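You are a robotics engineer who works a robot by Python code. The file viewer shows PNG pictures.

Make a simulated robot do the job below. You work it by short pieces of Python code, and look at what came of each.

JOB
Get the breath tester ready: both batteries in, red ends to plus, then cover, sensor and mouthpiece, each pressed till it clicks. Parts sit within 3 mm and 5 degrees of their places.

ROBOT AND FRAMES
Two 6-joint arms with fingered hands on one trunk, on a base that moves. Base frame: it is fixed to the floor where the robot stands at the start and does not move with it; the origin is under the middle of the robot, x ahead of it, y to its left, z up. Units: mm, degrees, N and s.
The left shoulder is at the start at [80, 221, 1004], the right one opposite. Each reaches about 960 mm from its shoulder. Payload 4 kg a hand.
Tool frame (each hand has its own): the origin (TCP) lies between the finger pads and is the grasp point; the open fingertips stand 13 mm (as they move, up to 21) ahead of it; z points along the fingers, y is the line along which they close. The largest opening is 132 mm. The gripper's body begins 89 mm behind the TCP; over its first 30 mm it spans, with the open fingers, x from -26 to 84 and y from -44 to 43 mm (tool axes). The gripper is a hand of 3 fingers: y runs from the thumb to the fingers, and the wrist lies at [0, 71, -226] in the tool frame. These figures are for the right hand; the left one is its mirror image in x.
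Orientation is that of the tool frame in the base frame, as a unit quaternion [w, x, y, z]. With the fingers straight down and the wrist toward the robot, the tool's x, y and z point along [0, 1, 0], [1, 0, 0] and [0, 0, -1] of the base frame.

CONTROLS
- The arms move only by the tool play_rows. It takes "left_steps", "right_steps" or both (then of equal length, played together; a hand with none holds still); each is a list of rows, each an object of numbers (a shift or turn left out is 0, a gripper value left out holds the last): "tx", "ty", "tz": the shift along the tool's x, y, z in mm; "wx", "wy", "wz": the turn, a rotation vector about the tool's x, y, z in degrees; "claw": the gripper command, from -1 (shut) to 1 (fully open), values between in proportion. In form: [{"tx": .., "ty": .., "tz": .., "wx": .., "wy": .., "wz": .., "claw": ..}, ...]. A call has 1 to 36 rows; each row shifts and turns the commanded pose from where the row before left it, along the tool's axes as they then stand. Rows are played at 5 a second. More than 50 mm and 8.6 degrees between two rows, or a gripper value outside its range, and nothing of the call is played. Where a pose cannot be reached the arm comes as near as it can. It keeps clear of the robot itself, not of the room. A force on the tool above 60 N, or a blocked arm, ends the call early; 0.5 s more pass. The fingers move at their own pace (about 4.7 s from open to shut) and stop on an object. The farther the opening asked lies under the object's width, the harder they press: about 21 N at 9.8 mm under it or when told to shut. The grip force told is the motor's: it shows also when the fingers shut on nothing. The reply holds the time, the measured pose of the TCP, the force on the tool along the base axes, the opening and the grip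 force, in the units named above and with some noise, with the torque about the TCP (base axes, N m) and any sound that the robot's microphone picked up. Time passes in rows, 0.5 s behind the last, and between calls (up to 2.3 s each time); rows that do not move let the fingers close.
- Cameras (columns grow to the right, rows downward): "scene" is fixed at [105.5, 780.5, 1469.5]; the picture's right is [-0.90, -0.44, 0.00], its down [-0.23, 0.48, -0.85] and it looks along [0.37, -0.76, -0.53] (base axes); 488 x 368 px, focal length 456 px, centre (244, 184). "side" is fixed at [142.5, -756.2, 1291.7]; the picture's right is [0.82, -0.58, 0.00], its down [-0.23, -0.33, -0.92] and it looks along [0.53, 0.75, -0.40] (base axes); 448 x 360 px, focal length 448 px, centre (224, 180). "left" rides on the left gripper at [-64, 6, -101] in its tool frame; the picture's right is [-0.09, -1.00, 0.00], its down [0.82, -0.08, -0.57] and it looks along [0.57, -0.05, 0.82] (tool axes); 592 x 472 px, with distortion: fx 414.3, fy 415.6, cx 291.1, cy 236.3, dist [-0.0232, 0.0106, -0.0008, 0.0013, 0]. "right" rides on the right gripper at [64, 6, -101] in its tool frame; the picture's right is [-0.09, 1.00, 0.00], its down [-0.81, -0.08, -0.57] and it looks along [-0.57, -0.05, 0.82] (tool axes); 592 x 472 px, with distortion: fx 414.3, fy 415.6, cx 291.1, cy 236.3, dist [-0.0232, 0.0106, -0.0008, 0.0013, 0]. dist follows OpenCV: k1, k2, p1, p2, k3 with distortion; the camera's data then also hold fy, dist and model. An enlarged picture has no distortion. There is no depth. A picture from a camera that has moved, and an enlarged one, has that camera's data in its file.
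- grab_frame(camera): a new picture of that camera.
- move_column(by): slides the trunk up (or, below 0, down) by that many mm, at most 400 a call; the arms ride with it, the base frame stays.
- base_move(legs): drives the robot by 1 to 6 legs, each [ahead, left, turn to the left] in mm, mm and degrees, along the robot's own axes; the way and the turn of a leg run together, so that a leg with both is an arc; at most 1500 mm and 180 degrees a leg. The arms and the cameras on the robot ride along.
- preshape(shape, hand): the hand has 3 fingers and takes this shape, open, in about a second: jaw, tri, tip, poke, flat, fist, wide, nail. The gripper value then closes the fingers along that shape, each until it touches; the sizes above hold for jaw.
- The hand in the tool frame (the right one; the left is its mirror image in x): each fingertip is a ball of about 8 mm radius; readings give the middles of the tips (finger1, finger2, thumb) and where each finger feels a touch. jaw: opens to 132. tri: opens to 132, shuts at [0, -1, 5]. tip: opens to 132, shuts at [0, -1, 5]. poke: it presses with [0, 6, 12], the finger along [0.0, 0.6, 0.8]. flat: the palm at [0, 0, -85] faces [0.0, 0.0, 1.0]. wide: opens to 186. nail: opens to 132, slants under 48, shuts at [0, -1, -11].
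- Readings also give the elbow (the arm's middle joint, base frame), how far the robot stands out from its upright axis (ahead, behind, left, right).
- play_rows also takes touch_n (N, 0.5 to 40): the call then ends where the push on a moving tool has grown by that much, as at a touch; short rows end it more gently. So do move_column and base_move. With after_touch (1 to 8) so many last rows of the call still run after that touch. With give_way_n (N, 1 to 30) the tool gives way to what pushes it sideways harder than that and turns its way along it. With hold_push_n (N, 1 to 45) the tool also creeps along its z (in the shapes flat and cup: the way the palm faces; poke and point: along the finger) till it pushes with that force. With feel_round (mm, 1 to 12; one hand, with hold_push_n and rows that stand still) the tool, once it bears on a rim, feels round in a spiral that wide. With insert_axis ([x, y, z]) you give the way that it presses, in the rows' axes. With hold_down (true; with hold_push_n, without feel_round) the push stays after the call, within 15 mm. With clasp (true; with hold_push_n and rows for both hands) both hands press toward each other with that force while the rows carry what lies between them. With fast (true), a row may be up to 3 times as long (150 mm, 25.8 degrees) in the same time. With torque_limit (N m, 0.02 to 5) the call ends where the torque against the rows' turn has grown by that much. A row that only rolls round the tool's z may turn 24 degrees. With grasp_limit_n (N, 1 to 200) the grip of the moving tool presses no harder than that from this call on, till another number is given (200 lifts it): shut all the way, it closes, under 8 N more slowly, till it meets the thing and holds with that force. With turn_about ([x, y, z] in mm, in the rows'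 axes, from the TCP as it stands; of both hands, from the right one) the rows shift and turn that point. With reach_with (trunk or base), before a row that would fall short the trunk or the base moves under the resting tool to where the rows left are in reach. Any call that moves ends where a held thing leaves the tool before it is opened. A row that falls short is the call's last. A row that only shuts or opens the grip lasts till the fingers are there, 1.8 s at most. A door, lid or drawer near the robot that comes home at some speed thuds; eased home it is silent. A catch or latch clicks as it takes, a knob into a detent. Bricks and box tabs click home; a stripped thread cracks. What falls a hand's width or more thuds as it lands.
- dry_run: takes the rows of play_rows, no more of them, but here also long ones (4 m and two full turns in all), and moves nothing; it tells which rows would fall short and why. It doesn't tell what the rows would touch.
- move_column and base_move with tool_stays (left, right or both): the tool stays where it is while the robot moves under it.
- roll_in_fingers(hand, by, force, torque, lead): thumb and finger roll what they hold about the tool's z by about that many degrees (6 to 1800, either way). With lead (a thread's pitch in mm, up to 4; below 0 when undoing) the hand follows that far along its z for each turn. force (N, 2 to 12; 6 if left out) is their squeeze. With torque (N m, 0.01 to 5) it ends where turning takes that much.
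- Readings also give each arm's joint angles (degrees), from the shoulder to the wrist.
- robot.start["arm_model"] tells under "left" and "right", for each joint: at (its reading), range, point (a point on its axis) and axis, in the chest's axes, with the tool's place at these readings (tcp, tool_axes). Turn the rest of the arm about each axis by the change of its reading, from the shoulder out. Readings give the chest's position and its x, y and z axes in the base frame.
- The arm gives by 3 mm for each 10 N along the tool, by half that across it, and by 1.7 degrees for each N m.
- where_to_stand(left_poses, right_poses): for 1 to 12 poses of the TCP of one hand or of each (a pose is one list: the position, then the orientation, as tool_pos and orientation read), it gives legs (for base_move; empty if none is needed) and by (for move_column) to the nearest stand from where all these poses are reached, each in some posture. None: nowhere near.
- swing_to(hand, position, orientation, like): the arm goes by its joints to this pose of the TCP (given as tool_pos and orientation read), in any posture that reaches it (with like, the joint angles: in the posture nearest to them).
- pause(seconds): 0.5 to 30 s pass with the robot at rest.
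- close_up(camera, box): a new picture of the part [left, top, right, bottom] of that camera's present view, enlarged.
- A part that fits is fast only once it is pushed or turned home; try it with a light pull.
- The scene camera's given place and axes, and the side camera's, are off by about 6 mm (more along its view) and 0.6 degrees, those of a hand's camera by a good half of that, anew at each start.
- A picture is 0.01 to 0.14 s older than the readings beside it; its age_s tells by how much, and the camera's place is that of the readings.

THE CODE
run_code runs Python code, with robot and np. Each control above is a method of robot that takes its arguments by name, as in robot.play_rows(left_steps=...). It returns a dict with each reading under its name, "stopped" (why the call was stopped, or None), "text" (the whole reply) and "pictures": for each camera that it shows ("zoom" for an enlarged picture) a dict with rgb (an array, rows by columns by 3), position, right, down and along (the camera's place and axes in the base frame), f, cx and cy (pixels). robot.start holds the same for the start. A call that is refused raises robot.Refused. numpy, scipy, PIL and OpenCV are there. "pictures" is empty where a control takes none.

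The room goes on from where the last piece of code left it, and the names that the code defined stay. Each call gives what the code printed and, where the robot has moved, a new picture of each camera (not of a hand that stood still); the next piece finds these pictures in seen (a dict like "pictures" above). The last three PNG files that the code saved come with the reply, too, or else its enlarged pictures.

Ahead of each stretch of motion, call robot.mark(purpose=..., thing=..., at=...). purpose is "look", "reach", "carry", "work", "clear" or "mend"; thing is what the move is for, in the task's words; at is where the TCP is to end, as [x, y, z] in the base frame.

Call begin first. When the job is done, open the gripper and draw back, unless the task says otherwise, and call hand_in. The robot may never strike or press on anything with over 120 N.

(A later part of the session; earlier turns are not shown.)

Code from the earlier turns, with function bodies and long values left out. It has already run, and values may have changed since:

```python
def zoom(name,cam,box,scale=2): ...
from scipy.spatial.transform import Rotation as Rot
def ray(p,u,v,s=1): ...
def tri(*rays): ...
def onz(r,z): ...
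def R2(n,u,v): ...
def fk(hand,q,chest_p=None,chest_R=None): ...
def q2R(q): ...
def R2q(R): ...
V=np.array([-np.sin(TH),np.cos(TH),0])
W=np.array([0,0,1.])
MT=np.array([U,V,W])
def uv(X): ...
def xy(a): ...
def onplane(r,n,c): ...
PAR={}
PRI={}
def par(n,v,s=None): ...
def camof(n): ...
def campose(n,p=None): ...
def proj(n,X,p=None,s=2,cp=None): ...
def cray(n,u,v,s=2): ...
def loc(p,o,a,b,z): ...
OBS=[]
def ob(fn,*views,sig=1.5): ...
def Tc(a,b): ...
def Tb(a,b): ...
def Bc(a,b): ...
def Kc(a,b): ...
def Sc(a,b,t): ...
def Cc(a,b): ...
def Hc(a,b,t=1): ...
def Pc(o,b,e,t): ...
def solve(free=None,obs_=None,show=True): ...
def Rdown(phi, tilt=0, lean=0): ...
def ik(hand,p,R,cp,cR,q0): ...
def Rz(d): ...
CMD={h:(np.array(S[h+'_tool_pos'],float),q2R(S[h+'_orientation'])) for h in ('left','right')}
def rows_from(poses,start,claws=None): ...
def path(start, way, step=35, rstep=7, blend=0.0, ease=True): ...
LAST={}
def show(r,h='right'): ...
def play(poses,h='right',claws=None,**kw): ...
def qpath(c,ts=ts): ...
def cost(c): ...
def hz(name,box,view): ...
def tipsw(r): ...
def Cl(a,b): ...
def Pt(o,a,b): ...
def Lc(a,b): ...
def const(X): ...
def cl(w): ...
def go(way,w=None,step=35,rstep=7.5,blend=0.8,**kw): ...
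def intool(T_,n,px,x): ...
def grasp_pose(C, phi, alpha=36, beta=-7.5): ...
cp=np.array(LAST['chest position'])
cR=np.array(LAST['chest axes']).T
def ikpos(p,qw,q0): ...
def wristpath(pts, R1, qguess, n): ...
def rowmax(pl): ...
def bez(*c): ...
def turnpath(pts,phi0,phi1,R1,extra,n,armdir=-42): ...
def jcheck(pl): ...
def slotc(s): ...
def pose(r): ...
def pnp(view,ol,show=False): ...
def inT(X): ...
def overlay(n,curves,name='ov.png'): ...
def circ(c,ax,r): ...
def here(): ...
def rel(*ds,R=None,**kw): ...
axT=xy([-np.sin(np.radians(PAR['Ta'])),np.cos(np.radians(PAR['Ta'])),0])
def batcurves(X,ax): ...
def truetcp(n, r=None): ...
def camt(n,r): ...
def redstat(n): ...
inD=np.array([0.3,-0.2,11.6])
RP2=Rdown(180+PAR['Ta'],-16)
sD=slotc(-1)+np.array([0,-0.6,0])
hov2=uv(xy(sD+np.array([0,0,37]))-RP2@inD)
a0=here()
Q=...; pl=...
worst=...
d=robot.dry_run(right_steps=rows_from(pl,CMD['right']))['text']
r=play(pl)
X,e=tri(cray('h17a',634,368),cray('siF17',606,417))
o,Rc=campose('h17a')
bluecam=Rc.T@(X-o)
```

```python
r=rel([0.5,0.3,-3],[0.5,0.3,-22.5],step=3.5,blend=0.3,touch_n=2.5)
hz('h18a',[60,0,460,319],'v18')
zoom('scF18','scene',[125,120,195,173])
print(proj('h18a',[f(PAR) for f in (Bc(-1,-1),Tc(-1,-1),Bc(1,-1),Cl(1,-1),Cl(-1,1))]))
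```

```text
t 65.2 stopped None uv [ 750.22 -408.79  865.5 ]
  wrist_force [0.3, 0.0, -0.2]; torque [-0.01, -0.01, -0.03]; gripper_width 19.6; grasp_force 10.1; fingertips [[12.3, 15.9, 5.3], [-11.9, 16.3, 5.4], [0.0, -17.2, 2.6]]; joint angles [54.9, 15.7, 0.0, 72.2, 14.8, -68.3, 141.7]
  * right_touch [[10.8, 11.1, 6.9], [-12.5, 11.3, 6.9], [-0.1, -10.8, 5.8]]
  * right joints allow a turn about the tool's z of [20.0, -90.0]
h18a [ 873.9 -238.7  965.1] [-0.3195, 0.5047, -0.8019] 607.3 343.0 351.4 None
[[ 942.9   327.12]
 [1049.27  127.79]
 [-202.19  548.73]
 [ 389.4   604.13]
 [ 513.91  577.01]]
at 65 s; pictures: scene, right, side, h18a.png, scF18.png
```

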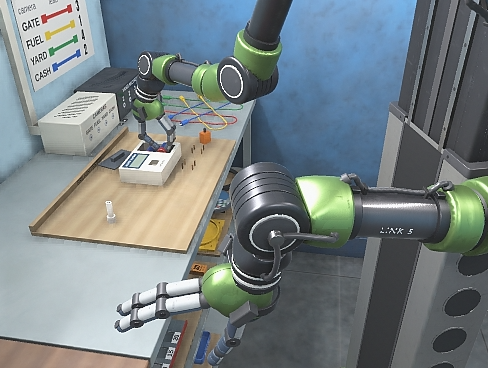

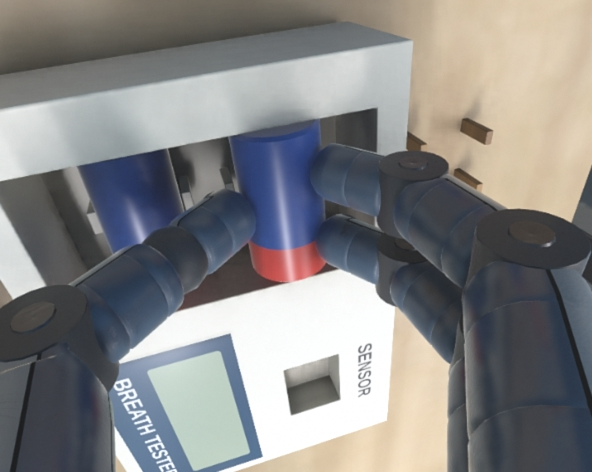

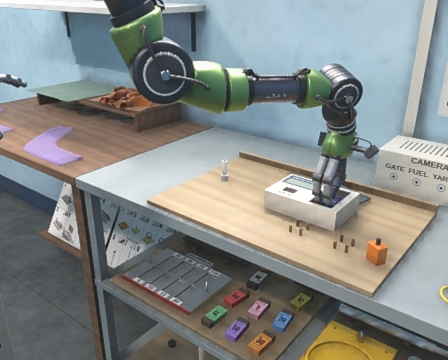

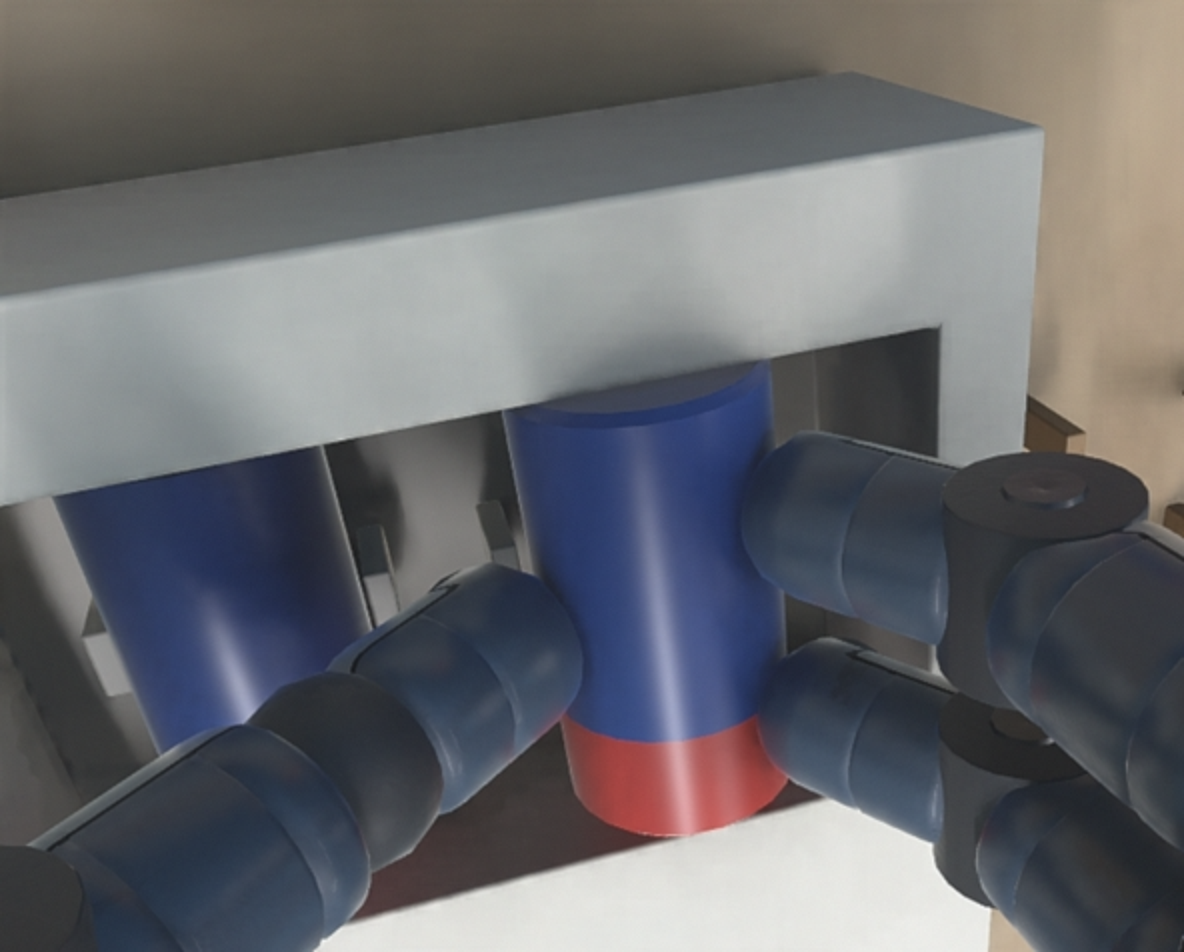

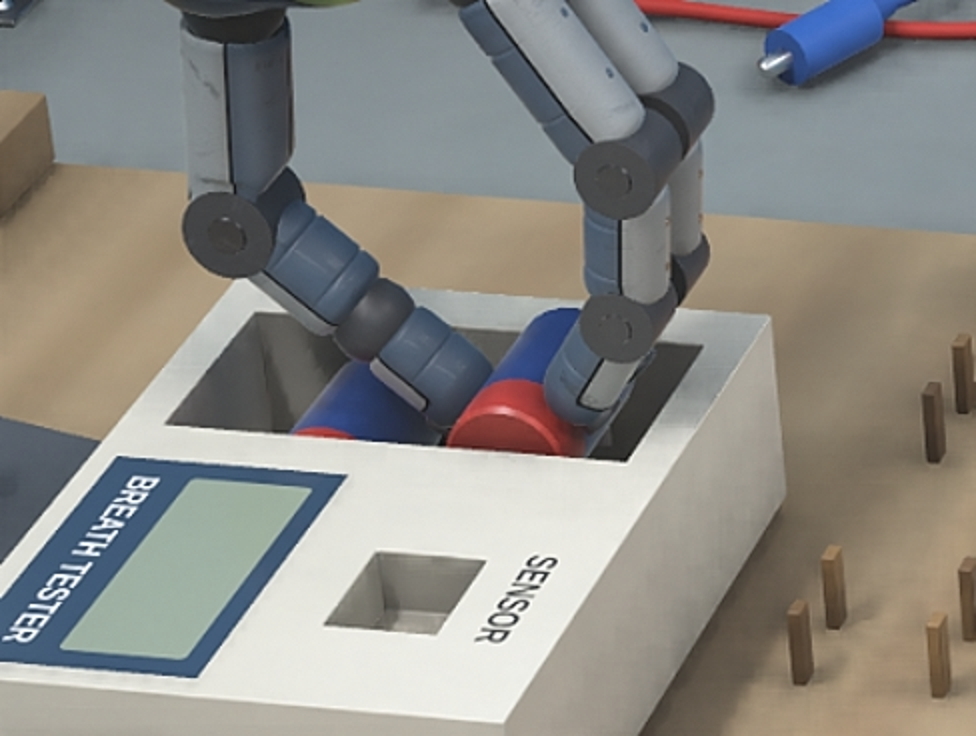

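```python
pnp('v18',[(Bc(-1,-1),'h18a',942,323),(Tc(-1,-1),'h18a',1044,129),(Cl(1,-1),'h18a',383,604)])
o,Rc=campose('h18a'); b=inT(o+Rc@bluecam); print(b, here(), uv(truetcp('h18a')[0]))
dv=float(np.clip(-25.0-b[1],-1,1)); du=float(np.clip(-21.9-b[0],-1,1))
assert abs(b[0]+21.9)<2
a=here(); R=CMD['right'][1]
pl=[(xy(a+np.array([du*.7,dv*.7,-0.8])),R)]*3
r=play(pl,claws=[None,None,cl(27)])
zoom('scF19','scene',[125,120,195,173])
hz('h19a',[60,0,460,319],'v19')
```

```text
rms 1.4884663602000776
v18_t0=0.20±0.46; v18_t1=0.10±0.44; v18_t2=0.30±0.35; v18_r0=0.04±0.19; v18_r1=0.12±0.19; v18_r2=-0.02±0.14
[-21.37 -26.46  -5.8 ] [ 749.9  -407.63  865.64] [ 750.09 -409.29  865.64]
t 66.6 stopped None uv [ 750.7  -408.93  864.5 ]
  wrist_force [-0.1, 0.0, 0.6]; torque [0.01, 0.01, -0.01]; gripper_width 28.0; grasp_force 0.0; fingertips [[12.2, 20.5, 4.6], [-11.6, 20.1, 5.5], [0.4, -22.2, 3.6]]; joint angles [54.7, 16.0, 0.0, 71.6, 14.3, -68.3, 141.9]
  * left_mean force [0.09, -0.13, 0.01]
  * right_mean force [0.08, 0.0, -0.39]
  * right joints allow a turn about the tool's z of [20.0, -90.0]
h19a [ 873.7 -238.5  963.7] [-0.3256, 0.5017, -0.8014] 607.3 343.0 351.4 None
at 67 s; pictures: scene, right, side, scF19.png, h19a.png
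```

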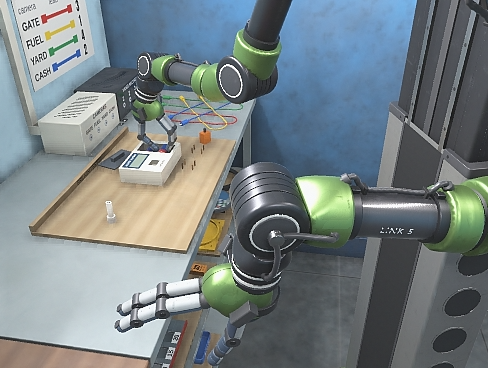

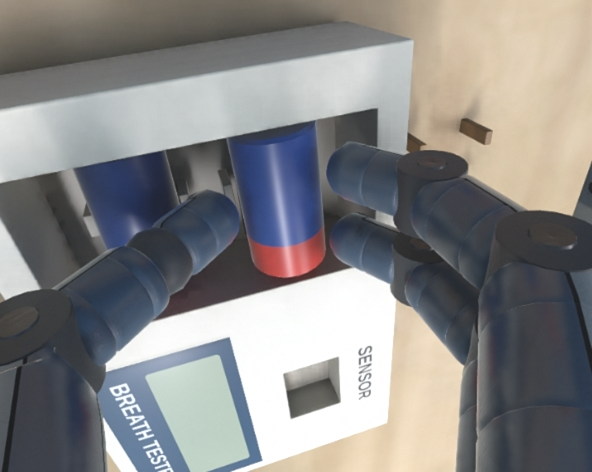

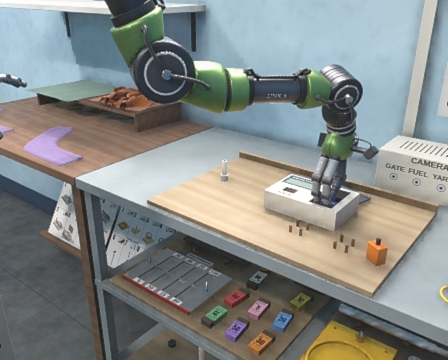

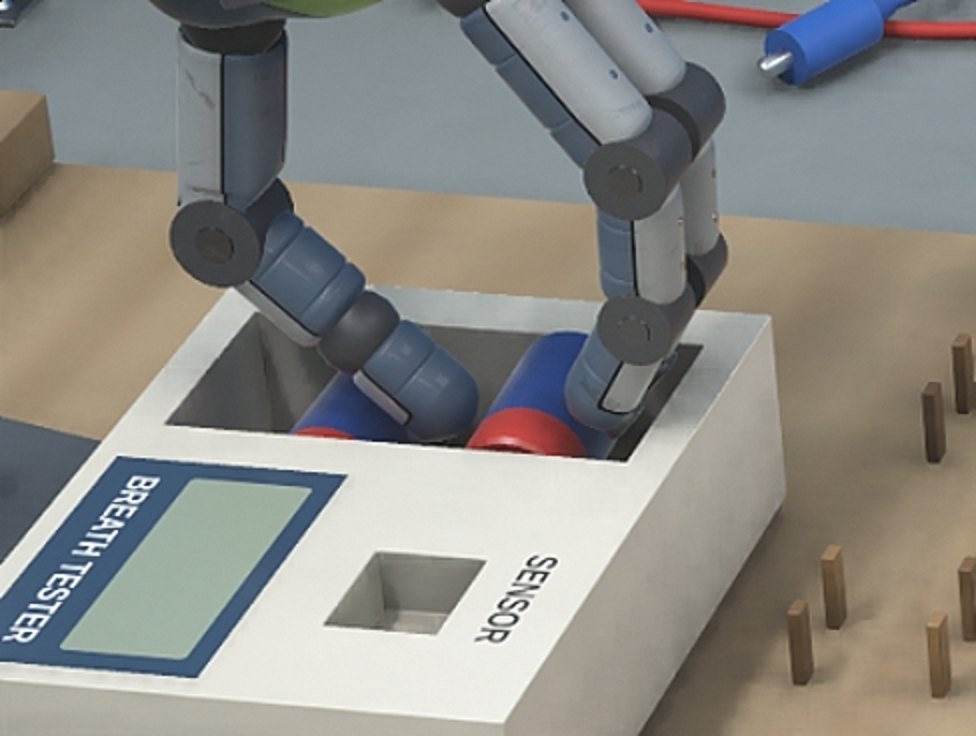

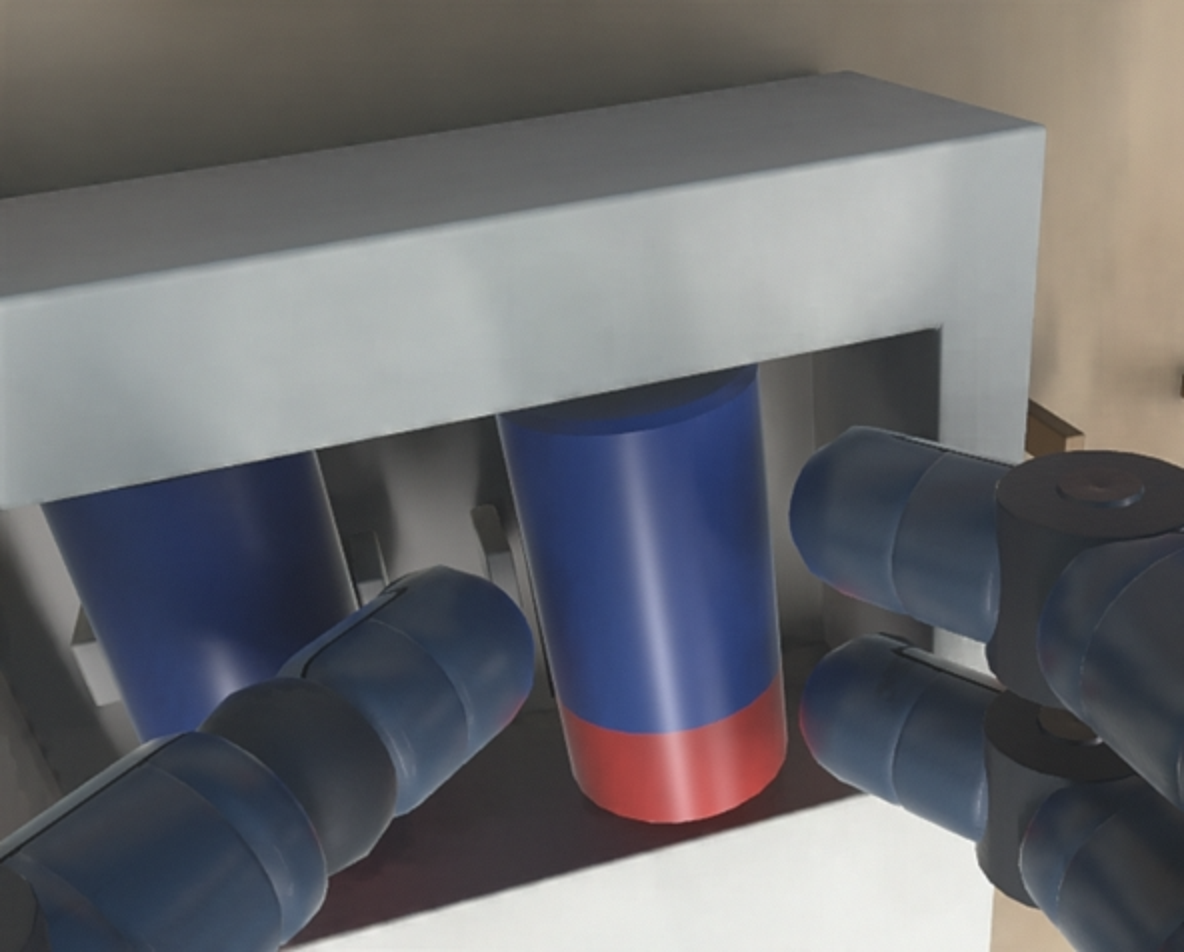

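```python
robot.mark(purpose='work',thing='second battery',at=list(map(float,xy([747.5,-407.6,863]))))
RQ2=Rdown(180+PAR['Ta'],-5)
tgt=np.array([747.3,-406.6,878.5])
pl=path(CMD['right'],[(xy(tgt),RQ2)],step=3.5,rstep=3); pl+= [pl[-1]]
r=play(pl,claws=[None,None]+[-1]*(len(pl)-2),grasp_limit_n=200)
if not r['stopped'] and r['right_gripper_width']<4 and abs(uv(r['right_tool_pos'])[0]-747.7)<2.2:
    r=rel([0,0,-21],step=1.8,touch_n=20)
zoom('scF20','scene',[125,120,195,173])
zoom('siF20','side',[290,165,360,221])
```

```text
t 68.4 stopped None uv [ 747.61 -407.4   878.1 ]
  wrist_force [0.5, 0.3, -0.1]; torque [0.01, 0.0, -0.02]; gripper_width 0.0; grasp_force 12.0; fingertips [[12.9, 3.1, 4.4], [-11.9, 3.8, 3.9], [0.5, -3.2, 2.0]]; joint angles [58.3, 9.3, 0.0, 82.0, 23.4, -64.5, 136.2]
  * right joints allow a turn about the tool's z of [20.0, -100.0]
t 71.7 stopped None uv [ 747.98 -406.47  863.6 ]
  wrist_force [0.0, 0.5, 10.5]; torque [-0.04, -0.01, -0.01]; gripper_width 0.0; grasp_force 21.3; fingertips [[11.8, 0.7, 3.4], [-12.1, 1.0, 2.9], [0.6, -1.4, 0.8]]; joint angles [58.2, 9.7, 0.0, 78.7, 23.9, -61.7, 135.1]
  * right joints allow a turn about the tool's z of [20.0, -320.0]
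  * heard snap
at 72 s; pictures: scene, right, side, scF20.png, siF20.png
```

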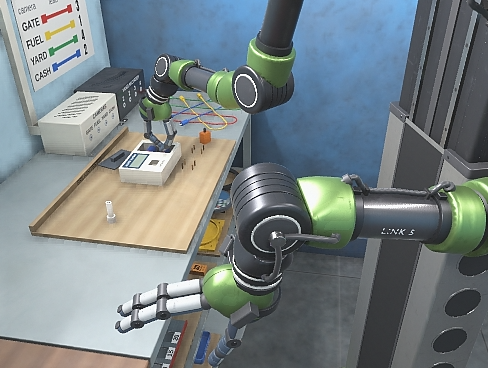

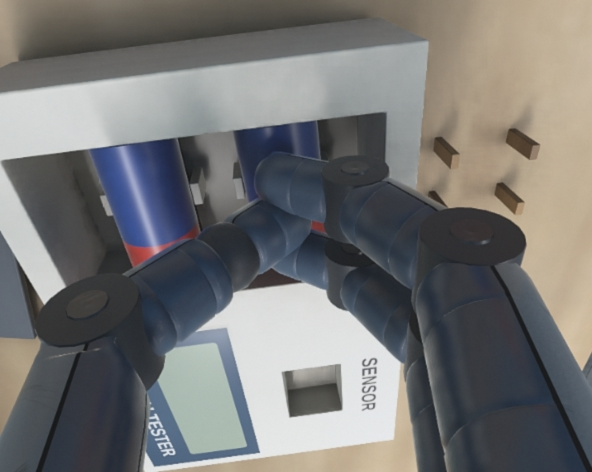

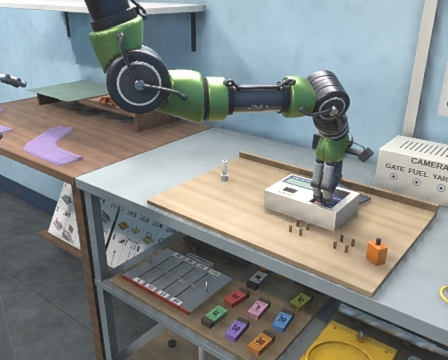

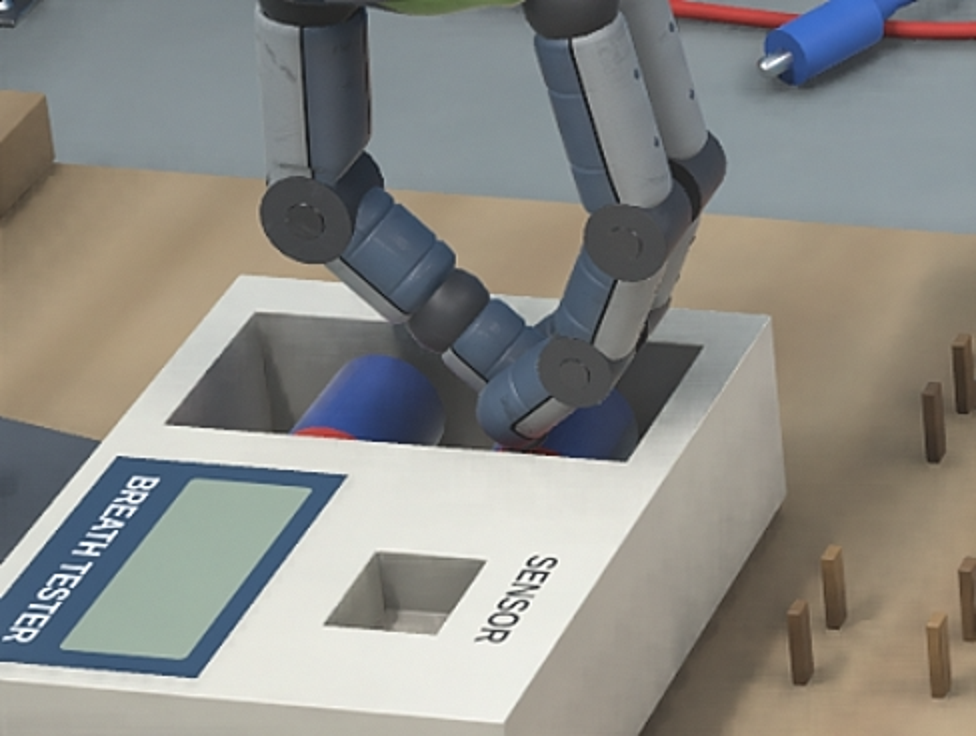

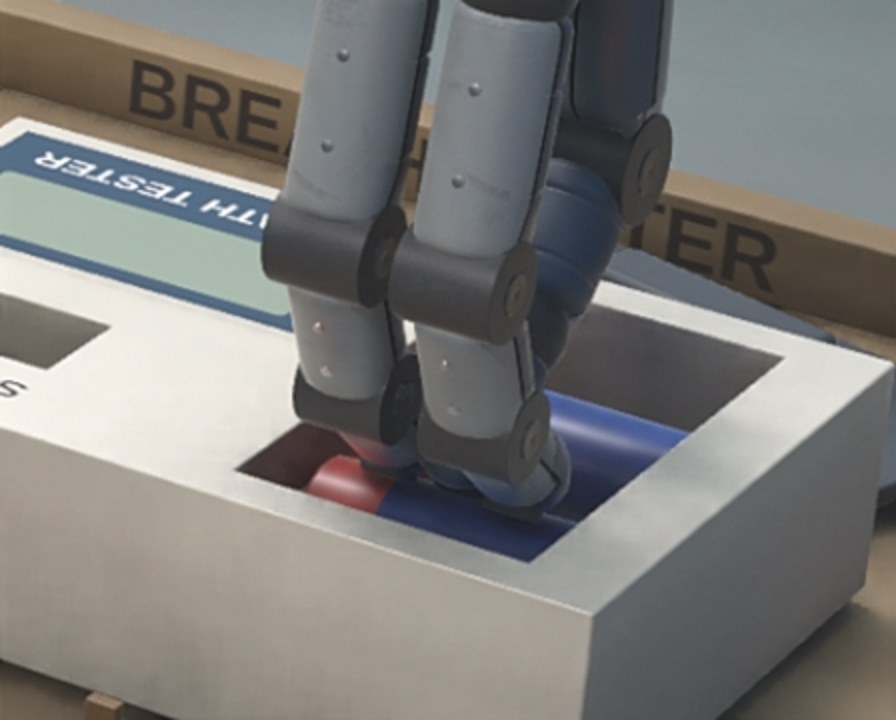

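```python
for i in range(3): PRI[f'v11_t{i}']=(0,1.2); PRI[f'v11_r{i}']=(0,.2)
ob(Hc(-1,-1),('h11b',615,647),sig=4);ob(Hc(1,-1),('h11b',732,660),sig=4);ob(Hc(1,1),('h11b',1006,38),sig=4);ob(Hc(-1,1),('h11b',874,16),sig=5);ob(Hc(-1,-1,0),('h11b',535,598),sig=5)
ob(Cc(1,-1),('h11b',724,898),sig=2); ob(Lc(1,-1),('h11b',200,146)); ob(Bc(1,1),('h11b',133,423),sig=2.5)
solve(['Cu','Cv','Ca','Cw','Cl','Cz','Hw','Hl','Hz','Su','Sv','Sa','Sw','Sl','Sh','Sn']+[f'v11_{k}{i}' for k in 'tr' for i in range(3)],[o for o in OBS if o[0] in('h11b','h7b','sc4','si1','si2','sc2','h3c','h13b')])
gC=np.array([PAR['Cu'],PAR['Cv'],PAR['zb']+PAR['Cz']+13.8]); RC=Rdown(180+PAR['Ca']); print(gC)
robot.mark(purpose='reach',thing='cover',at=list(map(float,xy(gC))))
pl=path(CMD['right'],[(xy([750,-406.5,890]),Rdown(178,-3)),(xy(gC+[-8,0,58]),RC),(xy(gC+[0,0,30]),RC)],step=20,blend=0.9)
jcheck(pl)
r=play(pl,claws=[None,None]+[cl(24)]*(len(pl)-2)); G21=dict(r)
hz('h21a',[100,0,480,303],'v21')
print([(a,b,proj('h21a',Hc(a,b)(PAR))[0],proj('h21a',Cc(a,b)(PAR))[0]) for a in (1,-1) for b in (-1,1)])
zoom('siF21','side',[290,165,360,221]); zoom('scF21','scene',[125,120,195,173])
cv=batcurves(xy(slotc(1))+25.1*axT,axT)+batcurves(xy(slotc(-1))+25.1*axT,axT)
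overlay('siF21',cv,'siF21.png'); overlay('scF21',cv,'scF21.png')
```

```text
rms 0.7432323361462321
Cu=886.19±0.20; Cv=-394.30±0.15; Ca=-15.87±0.20; Cw=30.63±0.32; Cl=53.87±0.27; Cz=7.61±0.25; Hw=6.07±0.14; Hl=24.53±0.11; Hz=21.36±0.23; Su=659.54±0.05; Sv=-555.55±0.07; Sa=-30.14±0.19; Sw=10.61±0.06; Sl=14.72±0.06; Sh=35.30±0.07; Sn=13.53±0.17; v11_t0=-2.49±0.32; v11_t1=1.47±0.50; v11_t2=-0.63±0.62; v11_r0=-0.09±0.16; v11_r1=-0.14±0.14; v11_r2=-0.03±0.16
outlier si2 [430. 367.] [6.64 0.28]
[ 886.19 -394.3   834.15]
joints min [ 47.   9.   0.  56.  11. -63. 136.] max [ 58.  25.   0.  83.  24. -42. 163.] err 0.0 rows 11 [19.5  2.1]
t 74.4 stopped None uv [ 886.38 -394.95  862.3 ]
  wrist_force [-1.3, 1.0, -1.2]; torque [0.02, -0.02, 0.02]; gripper_width 24.0; grasp_force 0.1; fingertips [[12.1, 19.5, 4.5], [-12.5, 19.5, 5.0], [-0.4, -20.9, 4.9]]; joint angles [47.3, 25.1, 0.0, 55.9, 12.0, -42.4, 161.7]
  * right joints allow a turn about the tool's z of [0.0, -70.0]
h21a [ 957.4 -195.2  963.9] [0.0456, 0.5764, -0.8159] 639.9 298.5 369.8 None
[(1, -1, array([500.14, 338.03]), array([213.29,  13.63])), (1, 1, array([554.96, 738.62]), array([410.51, 862.82])), (-1, -1, array([621.43, 326.45]), array([853.18, -55.95])), (-1, 1, array([654.46, 730.64]), array([836.33, 830.46]))]
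at 75 s; pictures: scene, right, side, h21a.png, siF21.png, scF21.png
```

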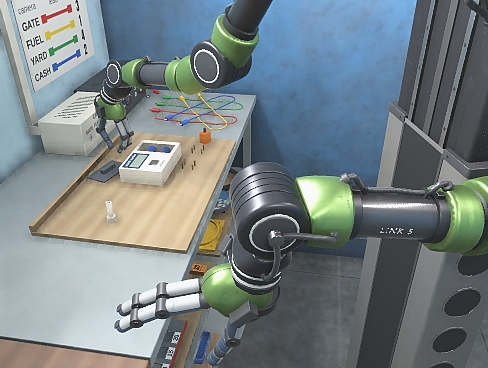

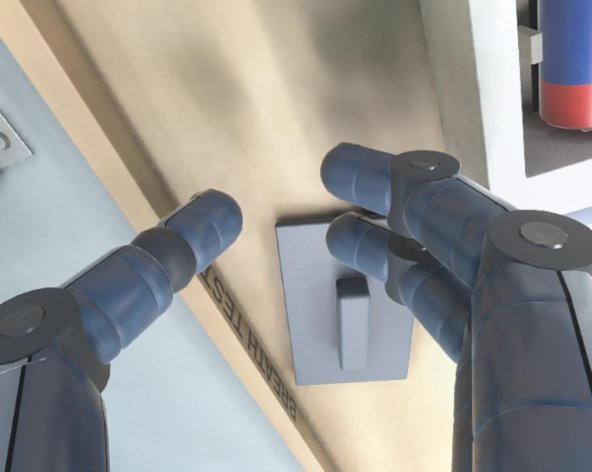

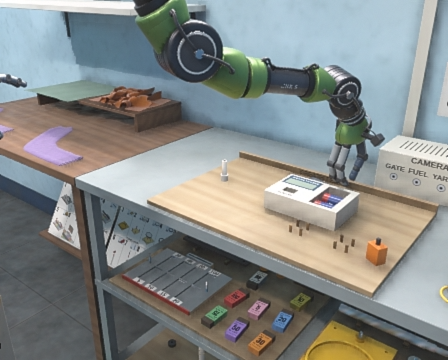

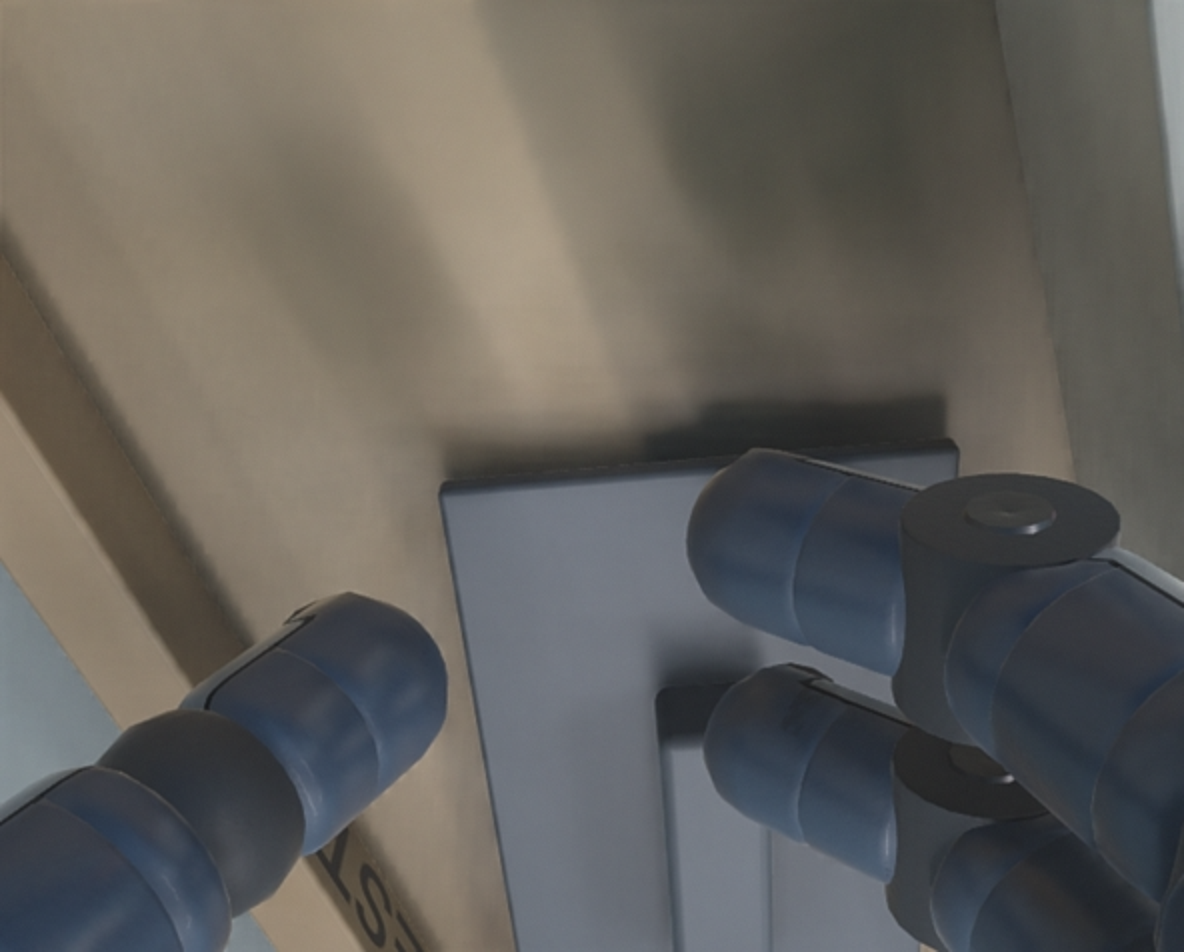

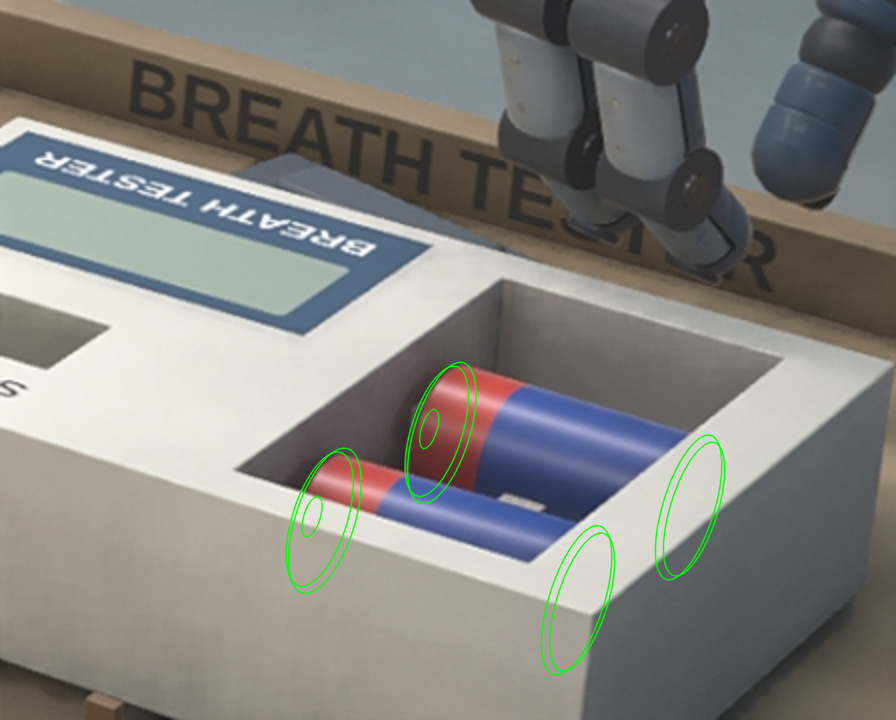

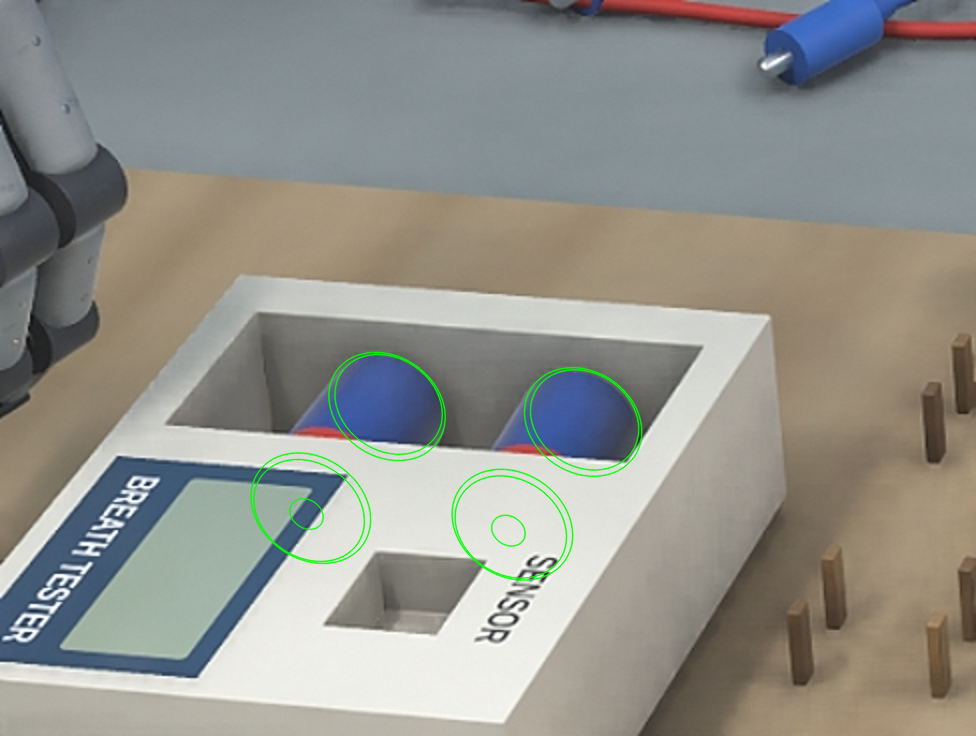

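```python
hz('h21b',[215,200,465,399],'v21')
zoom('scF21b','scene',[70,140,150,200])
zoom('scF21c','scene',[80,110,240,231])
overlay('scF21c',[np.array([Sc(a,b,1)(PAR) for a,b in [(1,1),(1,-1),(-1,-1),(-1,1),(1,1)]]),np.array([Tc(a,b)(PAR) for a,b in [(1,1),(1,-1),(-1,-1),(-1,1),(1,1)]]),np.array([Cc(a,b)(PAR) for a,b in [(1,1),(1,-1),(-1,-1),(-1,1),(1,1)]]),circ(xy([PAR['Mu'],PAR['Mv'],PAR['zb']+PAR['Mh']]),W,6.6)],'scF21c.png')
```

```text
h21b [ 957.2 -195.   963.8] [0.0461, 0.5763, -0.816] 975.6 180.3 88.3 None
at 75 s; pictures: h21b.png, scF21b.png, scF21c.png
```

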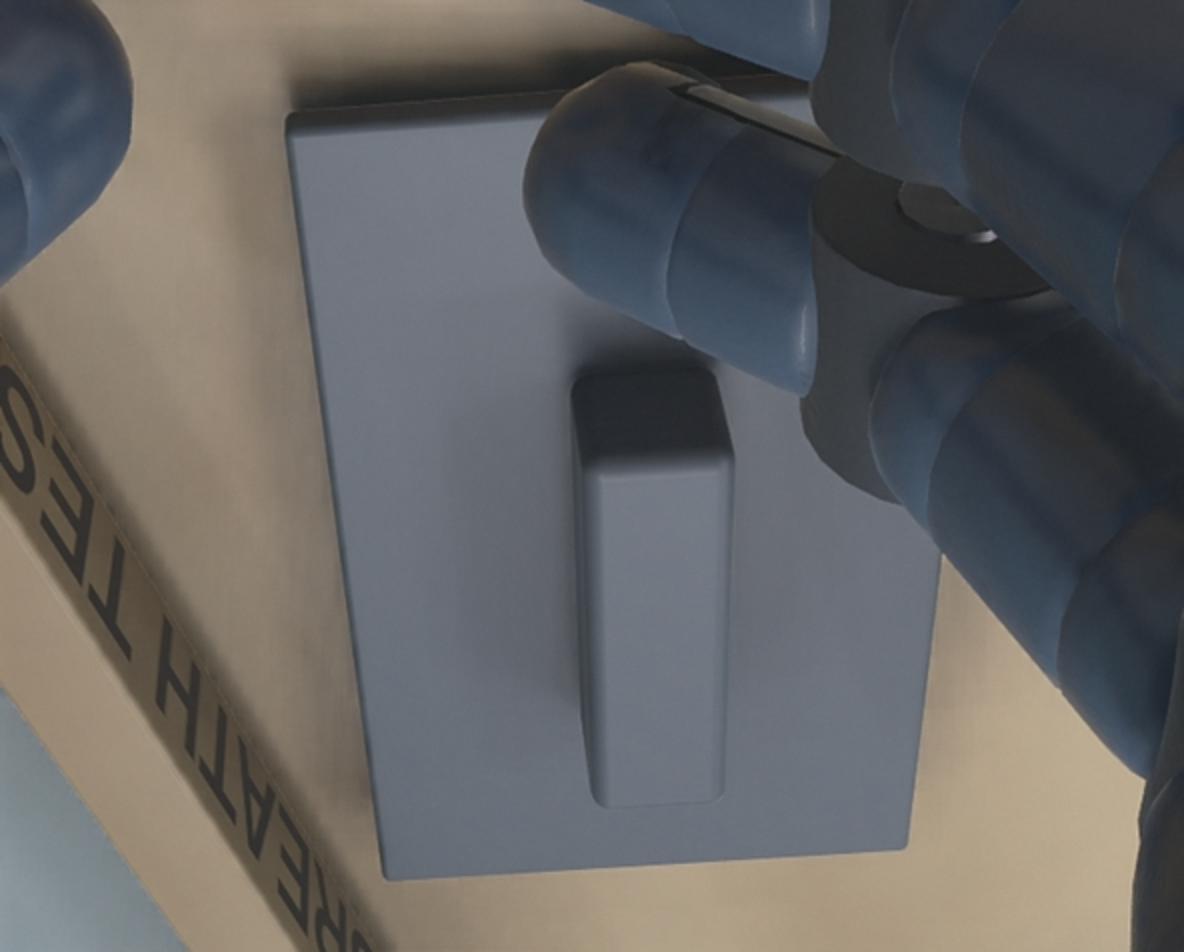

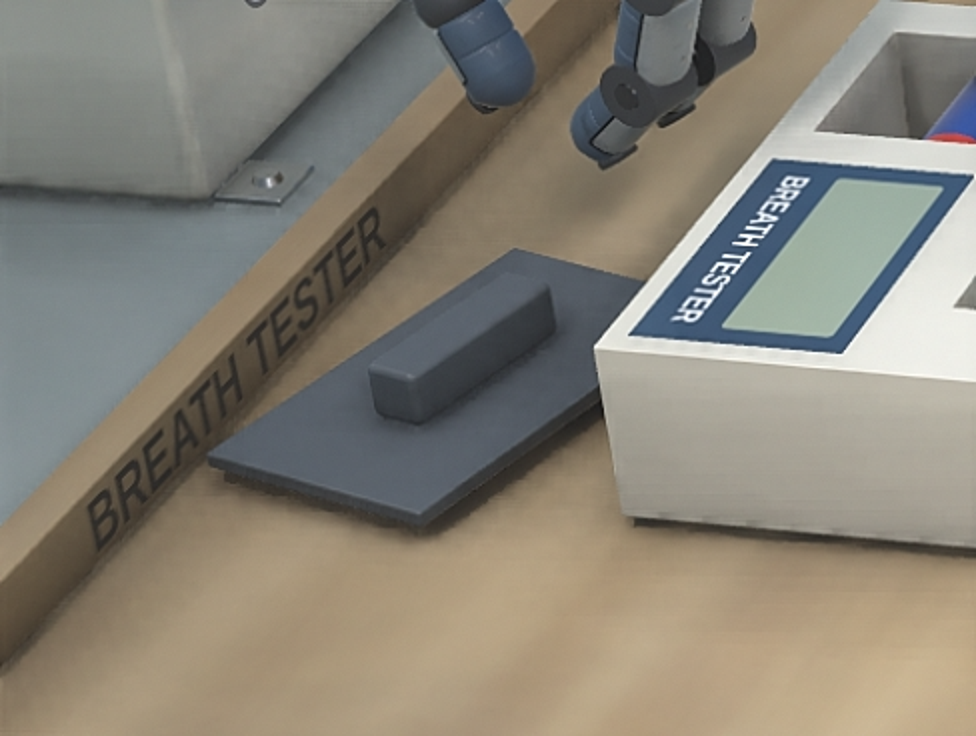

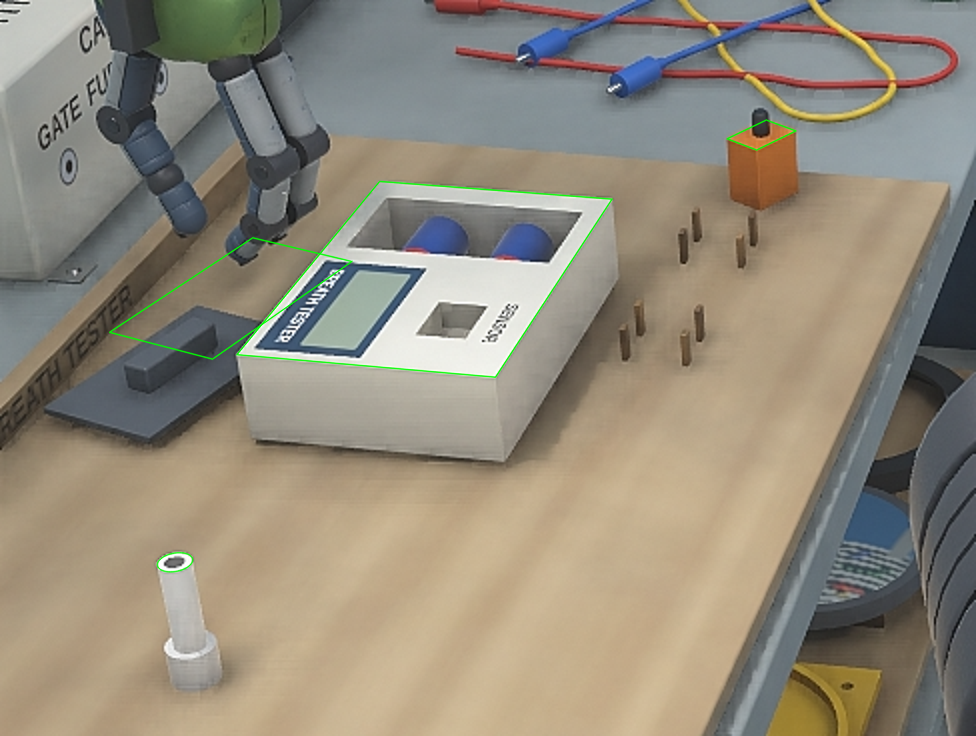

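```python
for n,v in dict(Eu=886,Ev=-320,Ea=-16).items(): par(n,v,50)
def Ec(a,b): return lambda p: loc(p,'E',a*p['Cw'],b*p['Cl'],p['zb']+p['Cz'])
def EH(a,b,t=1): return lambda p: loc(p,'E',a*p['Hw'],b*p['Hl'],p['zb']+(p['Hz'] if t else p['Cz']))
n0=len(OBS)
ob(Ec(1,-1),('h21b',285,133),('h21a',440,495),('scF21b',515,247),sig=2); ob(Ec(1,1),('h21b',385,882),('scF21b',207,455),sig=2); ob(Ec(-1,1),('h21b',907,851),('scF21b',423,516),sig=2); ob(Ec(-1,-1),('h21a',960,449),sig=2)
ob(EH(1,-1),('h21b',582,468),sig=4);ob(EH(-1,-1),('h21b',736,457),sig=4);ob(EH(1,1),('h21b',595,810),sig=4);ob(EH(-1,1),('h21b',726,802),sig=4);ob(EH(1,-1,0),('h21b',570,377),sig=4)
ob(EH(1,1),('scF21b',367,368),sig=2.5);ob(EH(-1,1),('scF21b',411,379),sig=2.5);ob(EH(-1,-1),('scF21b',550,284),sig=2.5)
for i in range(3): PRI[f'v21_t{i}']=(0,1.2); PRI[f'v21_r{i}']=(0,.2)
solve(['Eu','Ev','Ea','Cw','Cl']+[f'v21_{k}{i}' for k in 'tr' for i in range(3)],OBS[n0:])
pt,Rt=truetcp('h21b'); print(uv(pt),here(),np.degrees(Rot.from_matrix(Rt@RC.T).as_rotvec()))
gC=np.array([PAR['Eu'],PAR['Ev'],PAR['zb']+PAR['Cz']+13.8]); RC=Rdown(180+PAR['Ea']); print(gC)
for dz in (0,30,60): print(ik('right',xy(gC+[0,0,dz]),RC,cp,cR,LAST['right_joint angles']))
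```

```text
rms 27.991283022298745
Eu=884.98±0.30; Ev=-322.04±0.45; Ea=-15.47±0.24; Cw=29.92±0.26; Cl=53.79±0.38; v21_t0=-1.84±0.72; v21_t1=-10.18±0.80; v21_t2=-3.78±1.65; v21_r0=-0.01±0.19; v21_r1=0.00±0.17; v21_r2=0.07±0.18
outlier h21b [285. 133.] [-13.93 -14.69]
outlier h21a [440. 495.] [ 99.35 207.  ]
outlier h21a [960. 449.] [ 46.57 211.49]
outlier h21b [736. 457.] [-15.24  -7.64]
outlier h21b [570. 377.] [ -3.95 -19.47]
[ 884.88 -405.18  859.66] [ 886.19 -394.3   864.15] [0.25 0.29 0.08]
[ 884.98 -322.04  834.15]
(array([ 39.72,  20.74,   0.  ,  57.31,   5.22, -38.38, 171.9 ]), np.float64(2.902846639573836e-13))
(array([ 39.72,  19.15,   0.  ,  64.86,   4.63, -44.32, 172.68]), np.float64(3.439753932871186e-13))
(array([ 39.71,  18.24,   0.  ,  71.25,   4.23, -49.79, 173.26]), np.float64(4.0955903578810284e-13))
at 75 s; pictures: none, as the robot has not moved
```

```python
OBS[:]=[o for o in OBS if o[0]!='h21a']
for k in 'tr':
    for i in range(3): PAR[f'v21_{k}{i}']=0
solve(['Eu','Ev','Ea','Cw','Cl']+[f'v21_{k}{i}' for k in 'tr' for i in range(3)],OBS[n0:])
r=robot.pause(seconds=0.6); show(r)
hz('h22b',[215,200,465,399],'v22')
zoom('scF22b','scene',[70,140,150,200])
sq=[(1,1),(1,-1),(-1,-1),(-1,1),(1,1)]
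cv=[np.array([Ec(a,b)(PAR) for a,b in sq]),np.array([EH(a,b)(PAR) for a,b in sq])]
overlay('h22b',cv,'h22b.png'); overlay('scF22b',cv,'scF22b.png')
```

```text
rms 1.18619878589244
Eu=884.77±0.29; Ev=-321.67±0.45; Ea=-16.11±0.20; Cw=30.29±0.24; Cl=53.02±0.37; v21_t0=-2.04±0.74; v21_t1=-10.68±0.71; v21_t2=-5.36±1.55; v21_r0=0.02±0.18; v21_r1=-0.06±0.17; v21_r2=0.01±0.17
outlier h21b [570. 377.] [  4.76 -12.92]
t 75.3 stopped None uv [ 886.17 -394.58  862.1 ]
  wrist_force [0.1, -0.2, 0.5]; torque [0.01, 0.0, -0.01]; gripper_width 24.0; grasp_force 0.1; fingertips [[12.1, 19.5, 4.5], [-12.5, 19.5, 5.0], [-0.4, -20.9, 4.9]]; joint angles [47.3, 25.1, 0.0, 55.9, 12.0, -42.3, 161.7]
  * left_mean force [-0.03, 0.03, -0.12]
  * right_mean force [-0.11, 0.08, 0.26]
h22b [ 957.2 -195.1  963.9] [0.0462, 0.5763, -0.8159] 975.6 180.3 88.3 None
at 75 s; pictures: scene, side, h22b.png, scF22b.png
```

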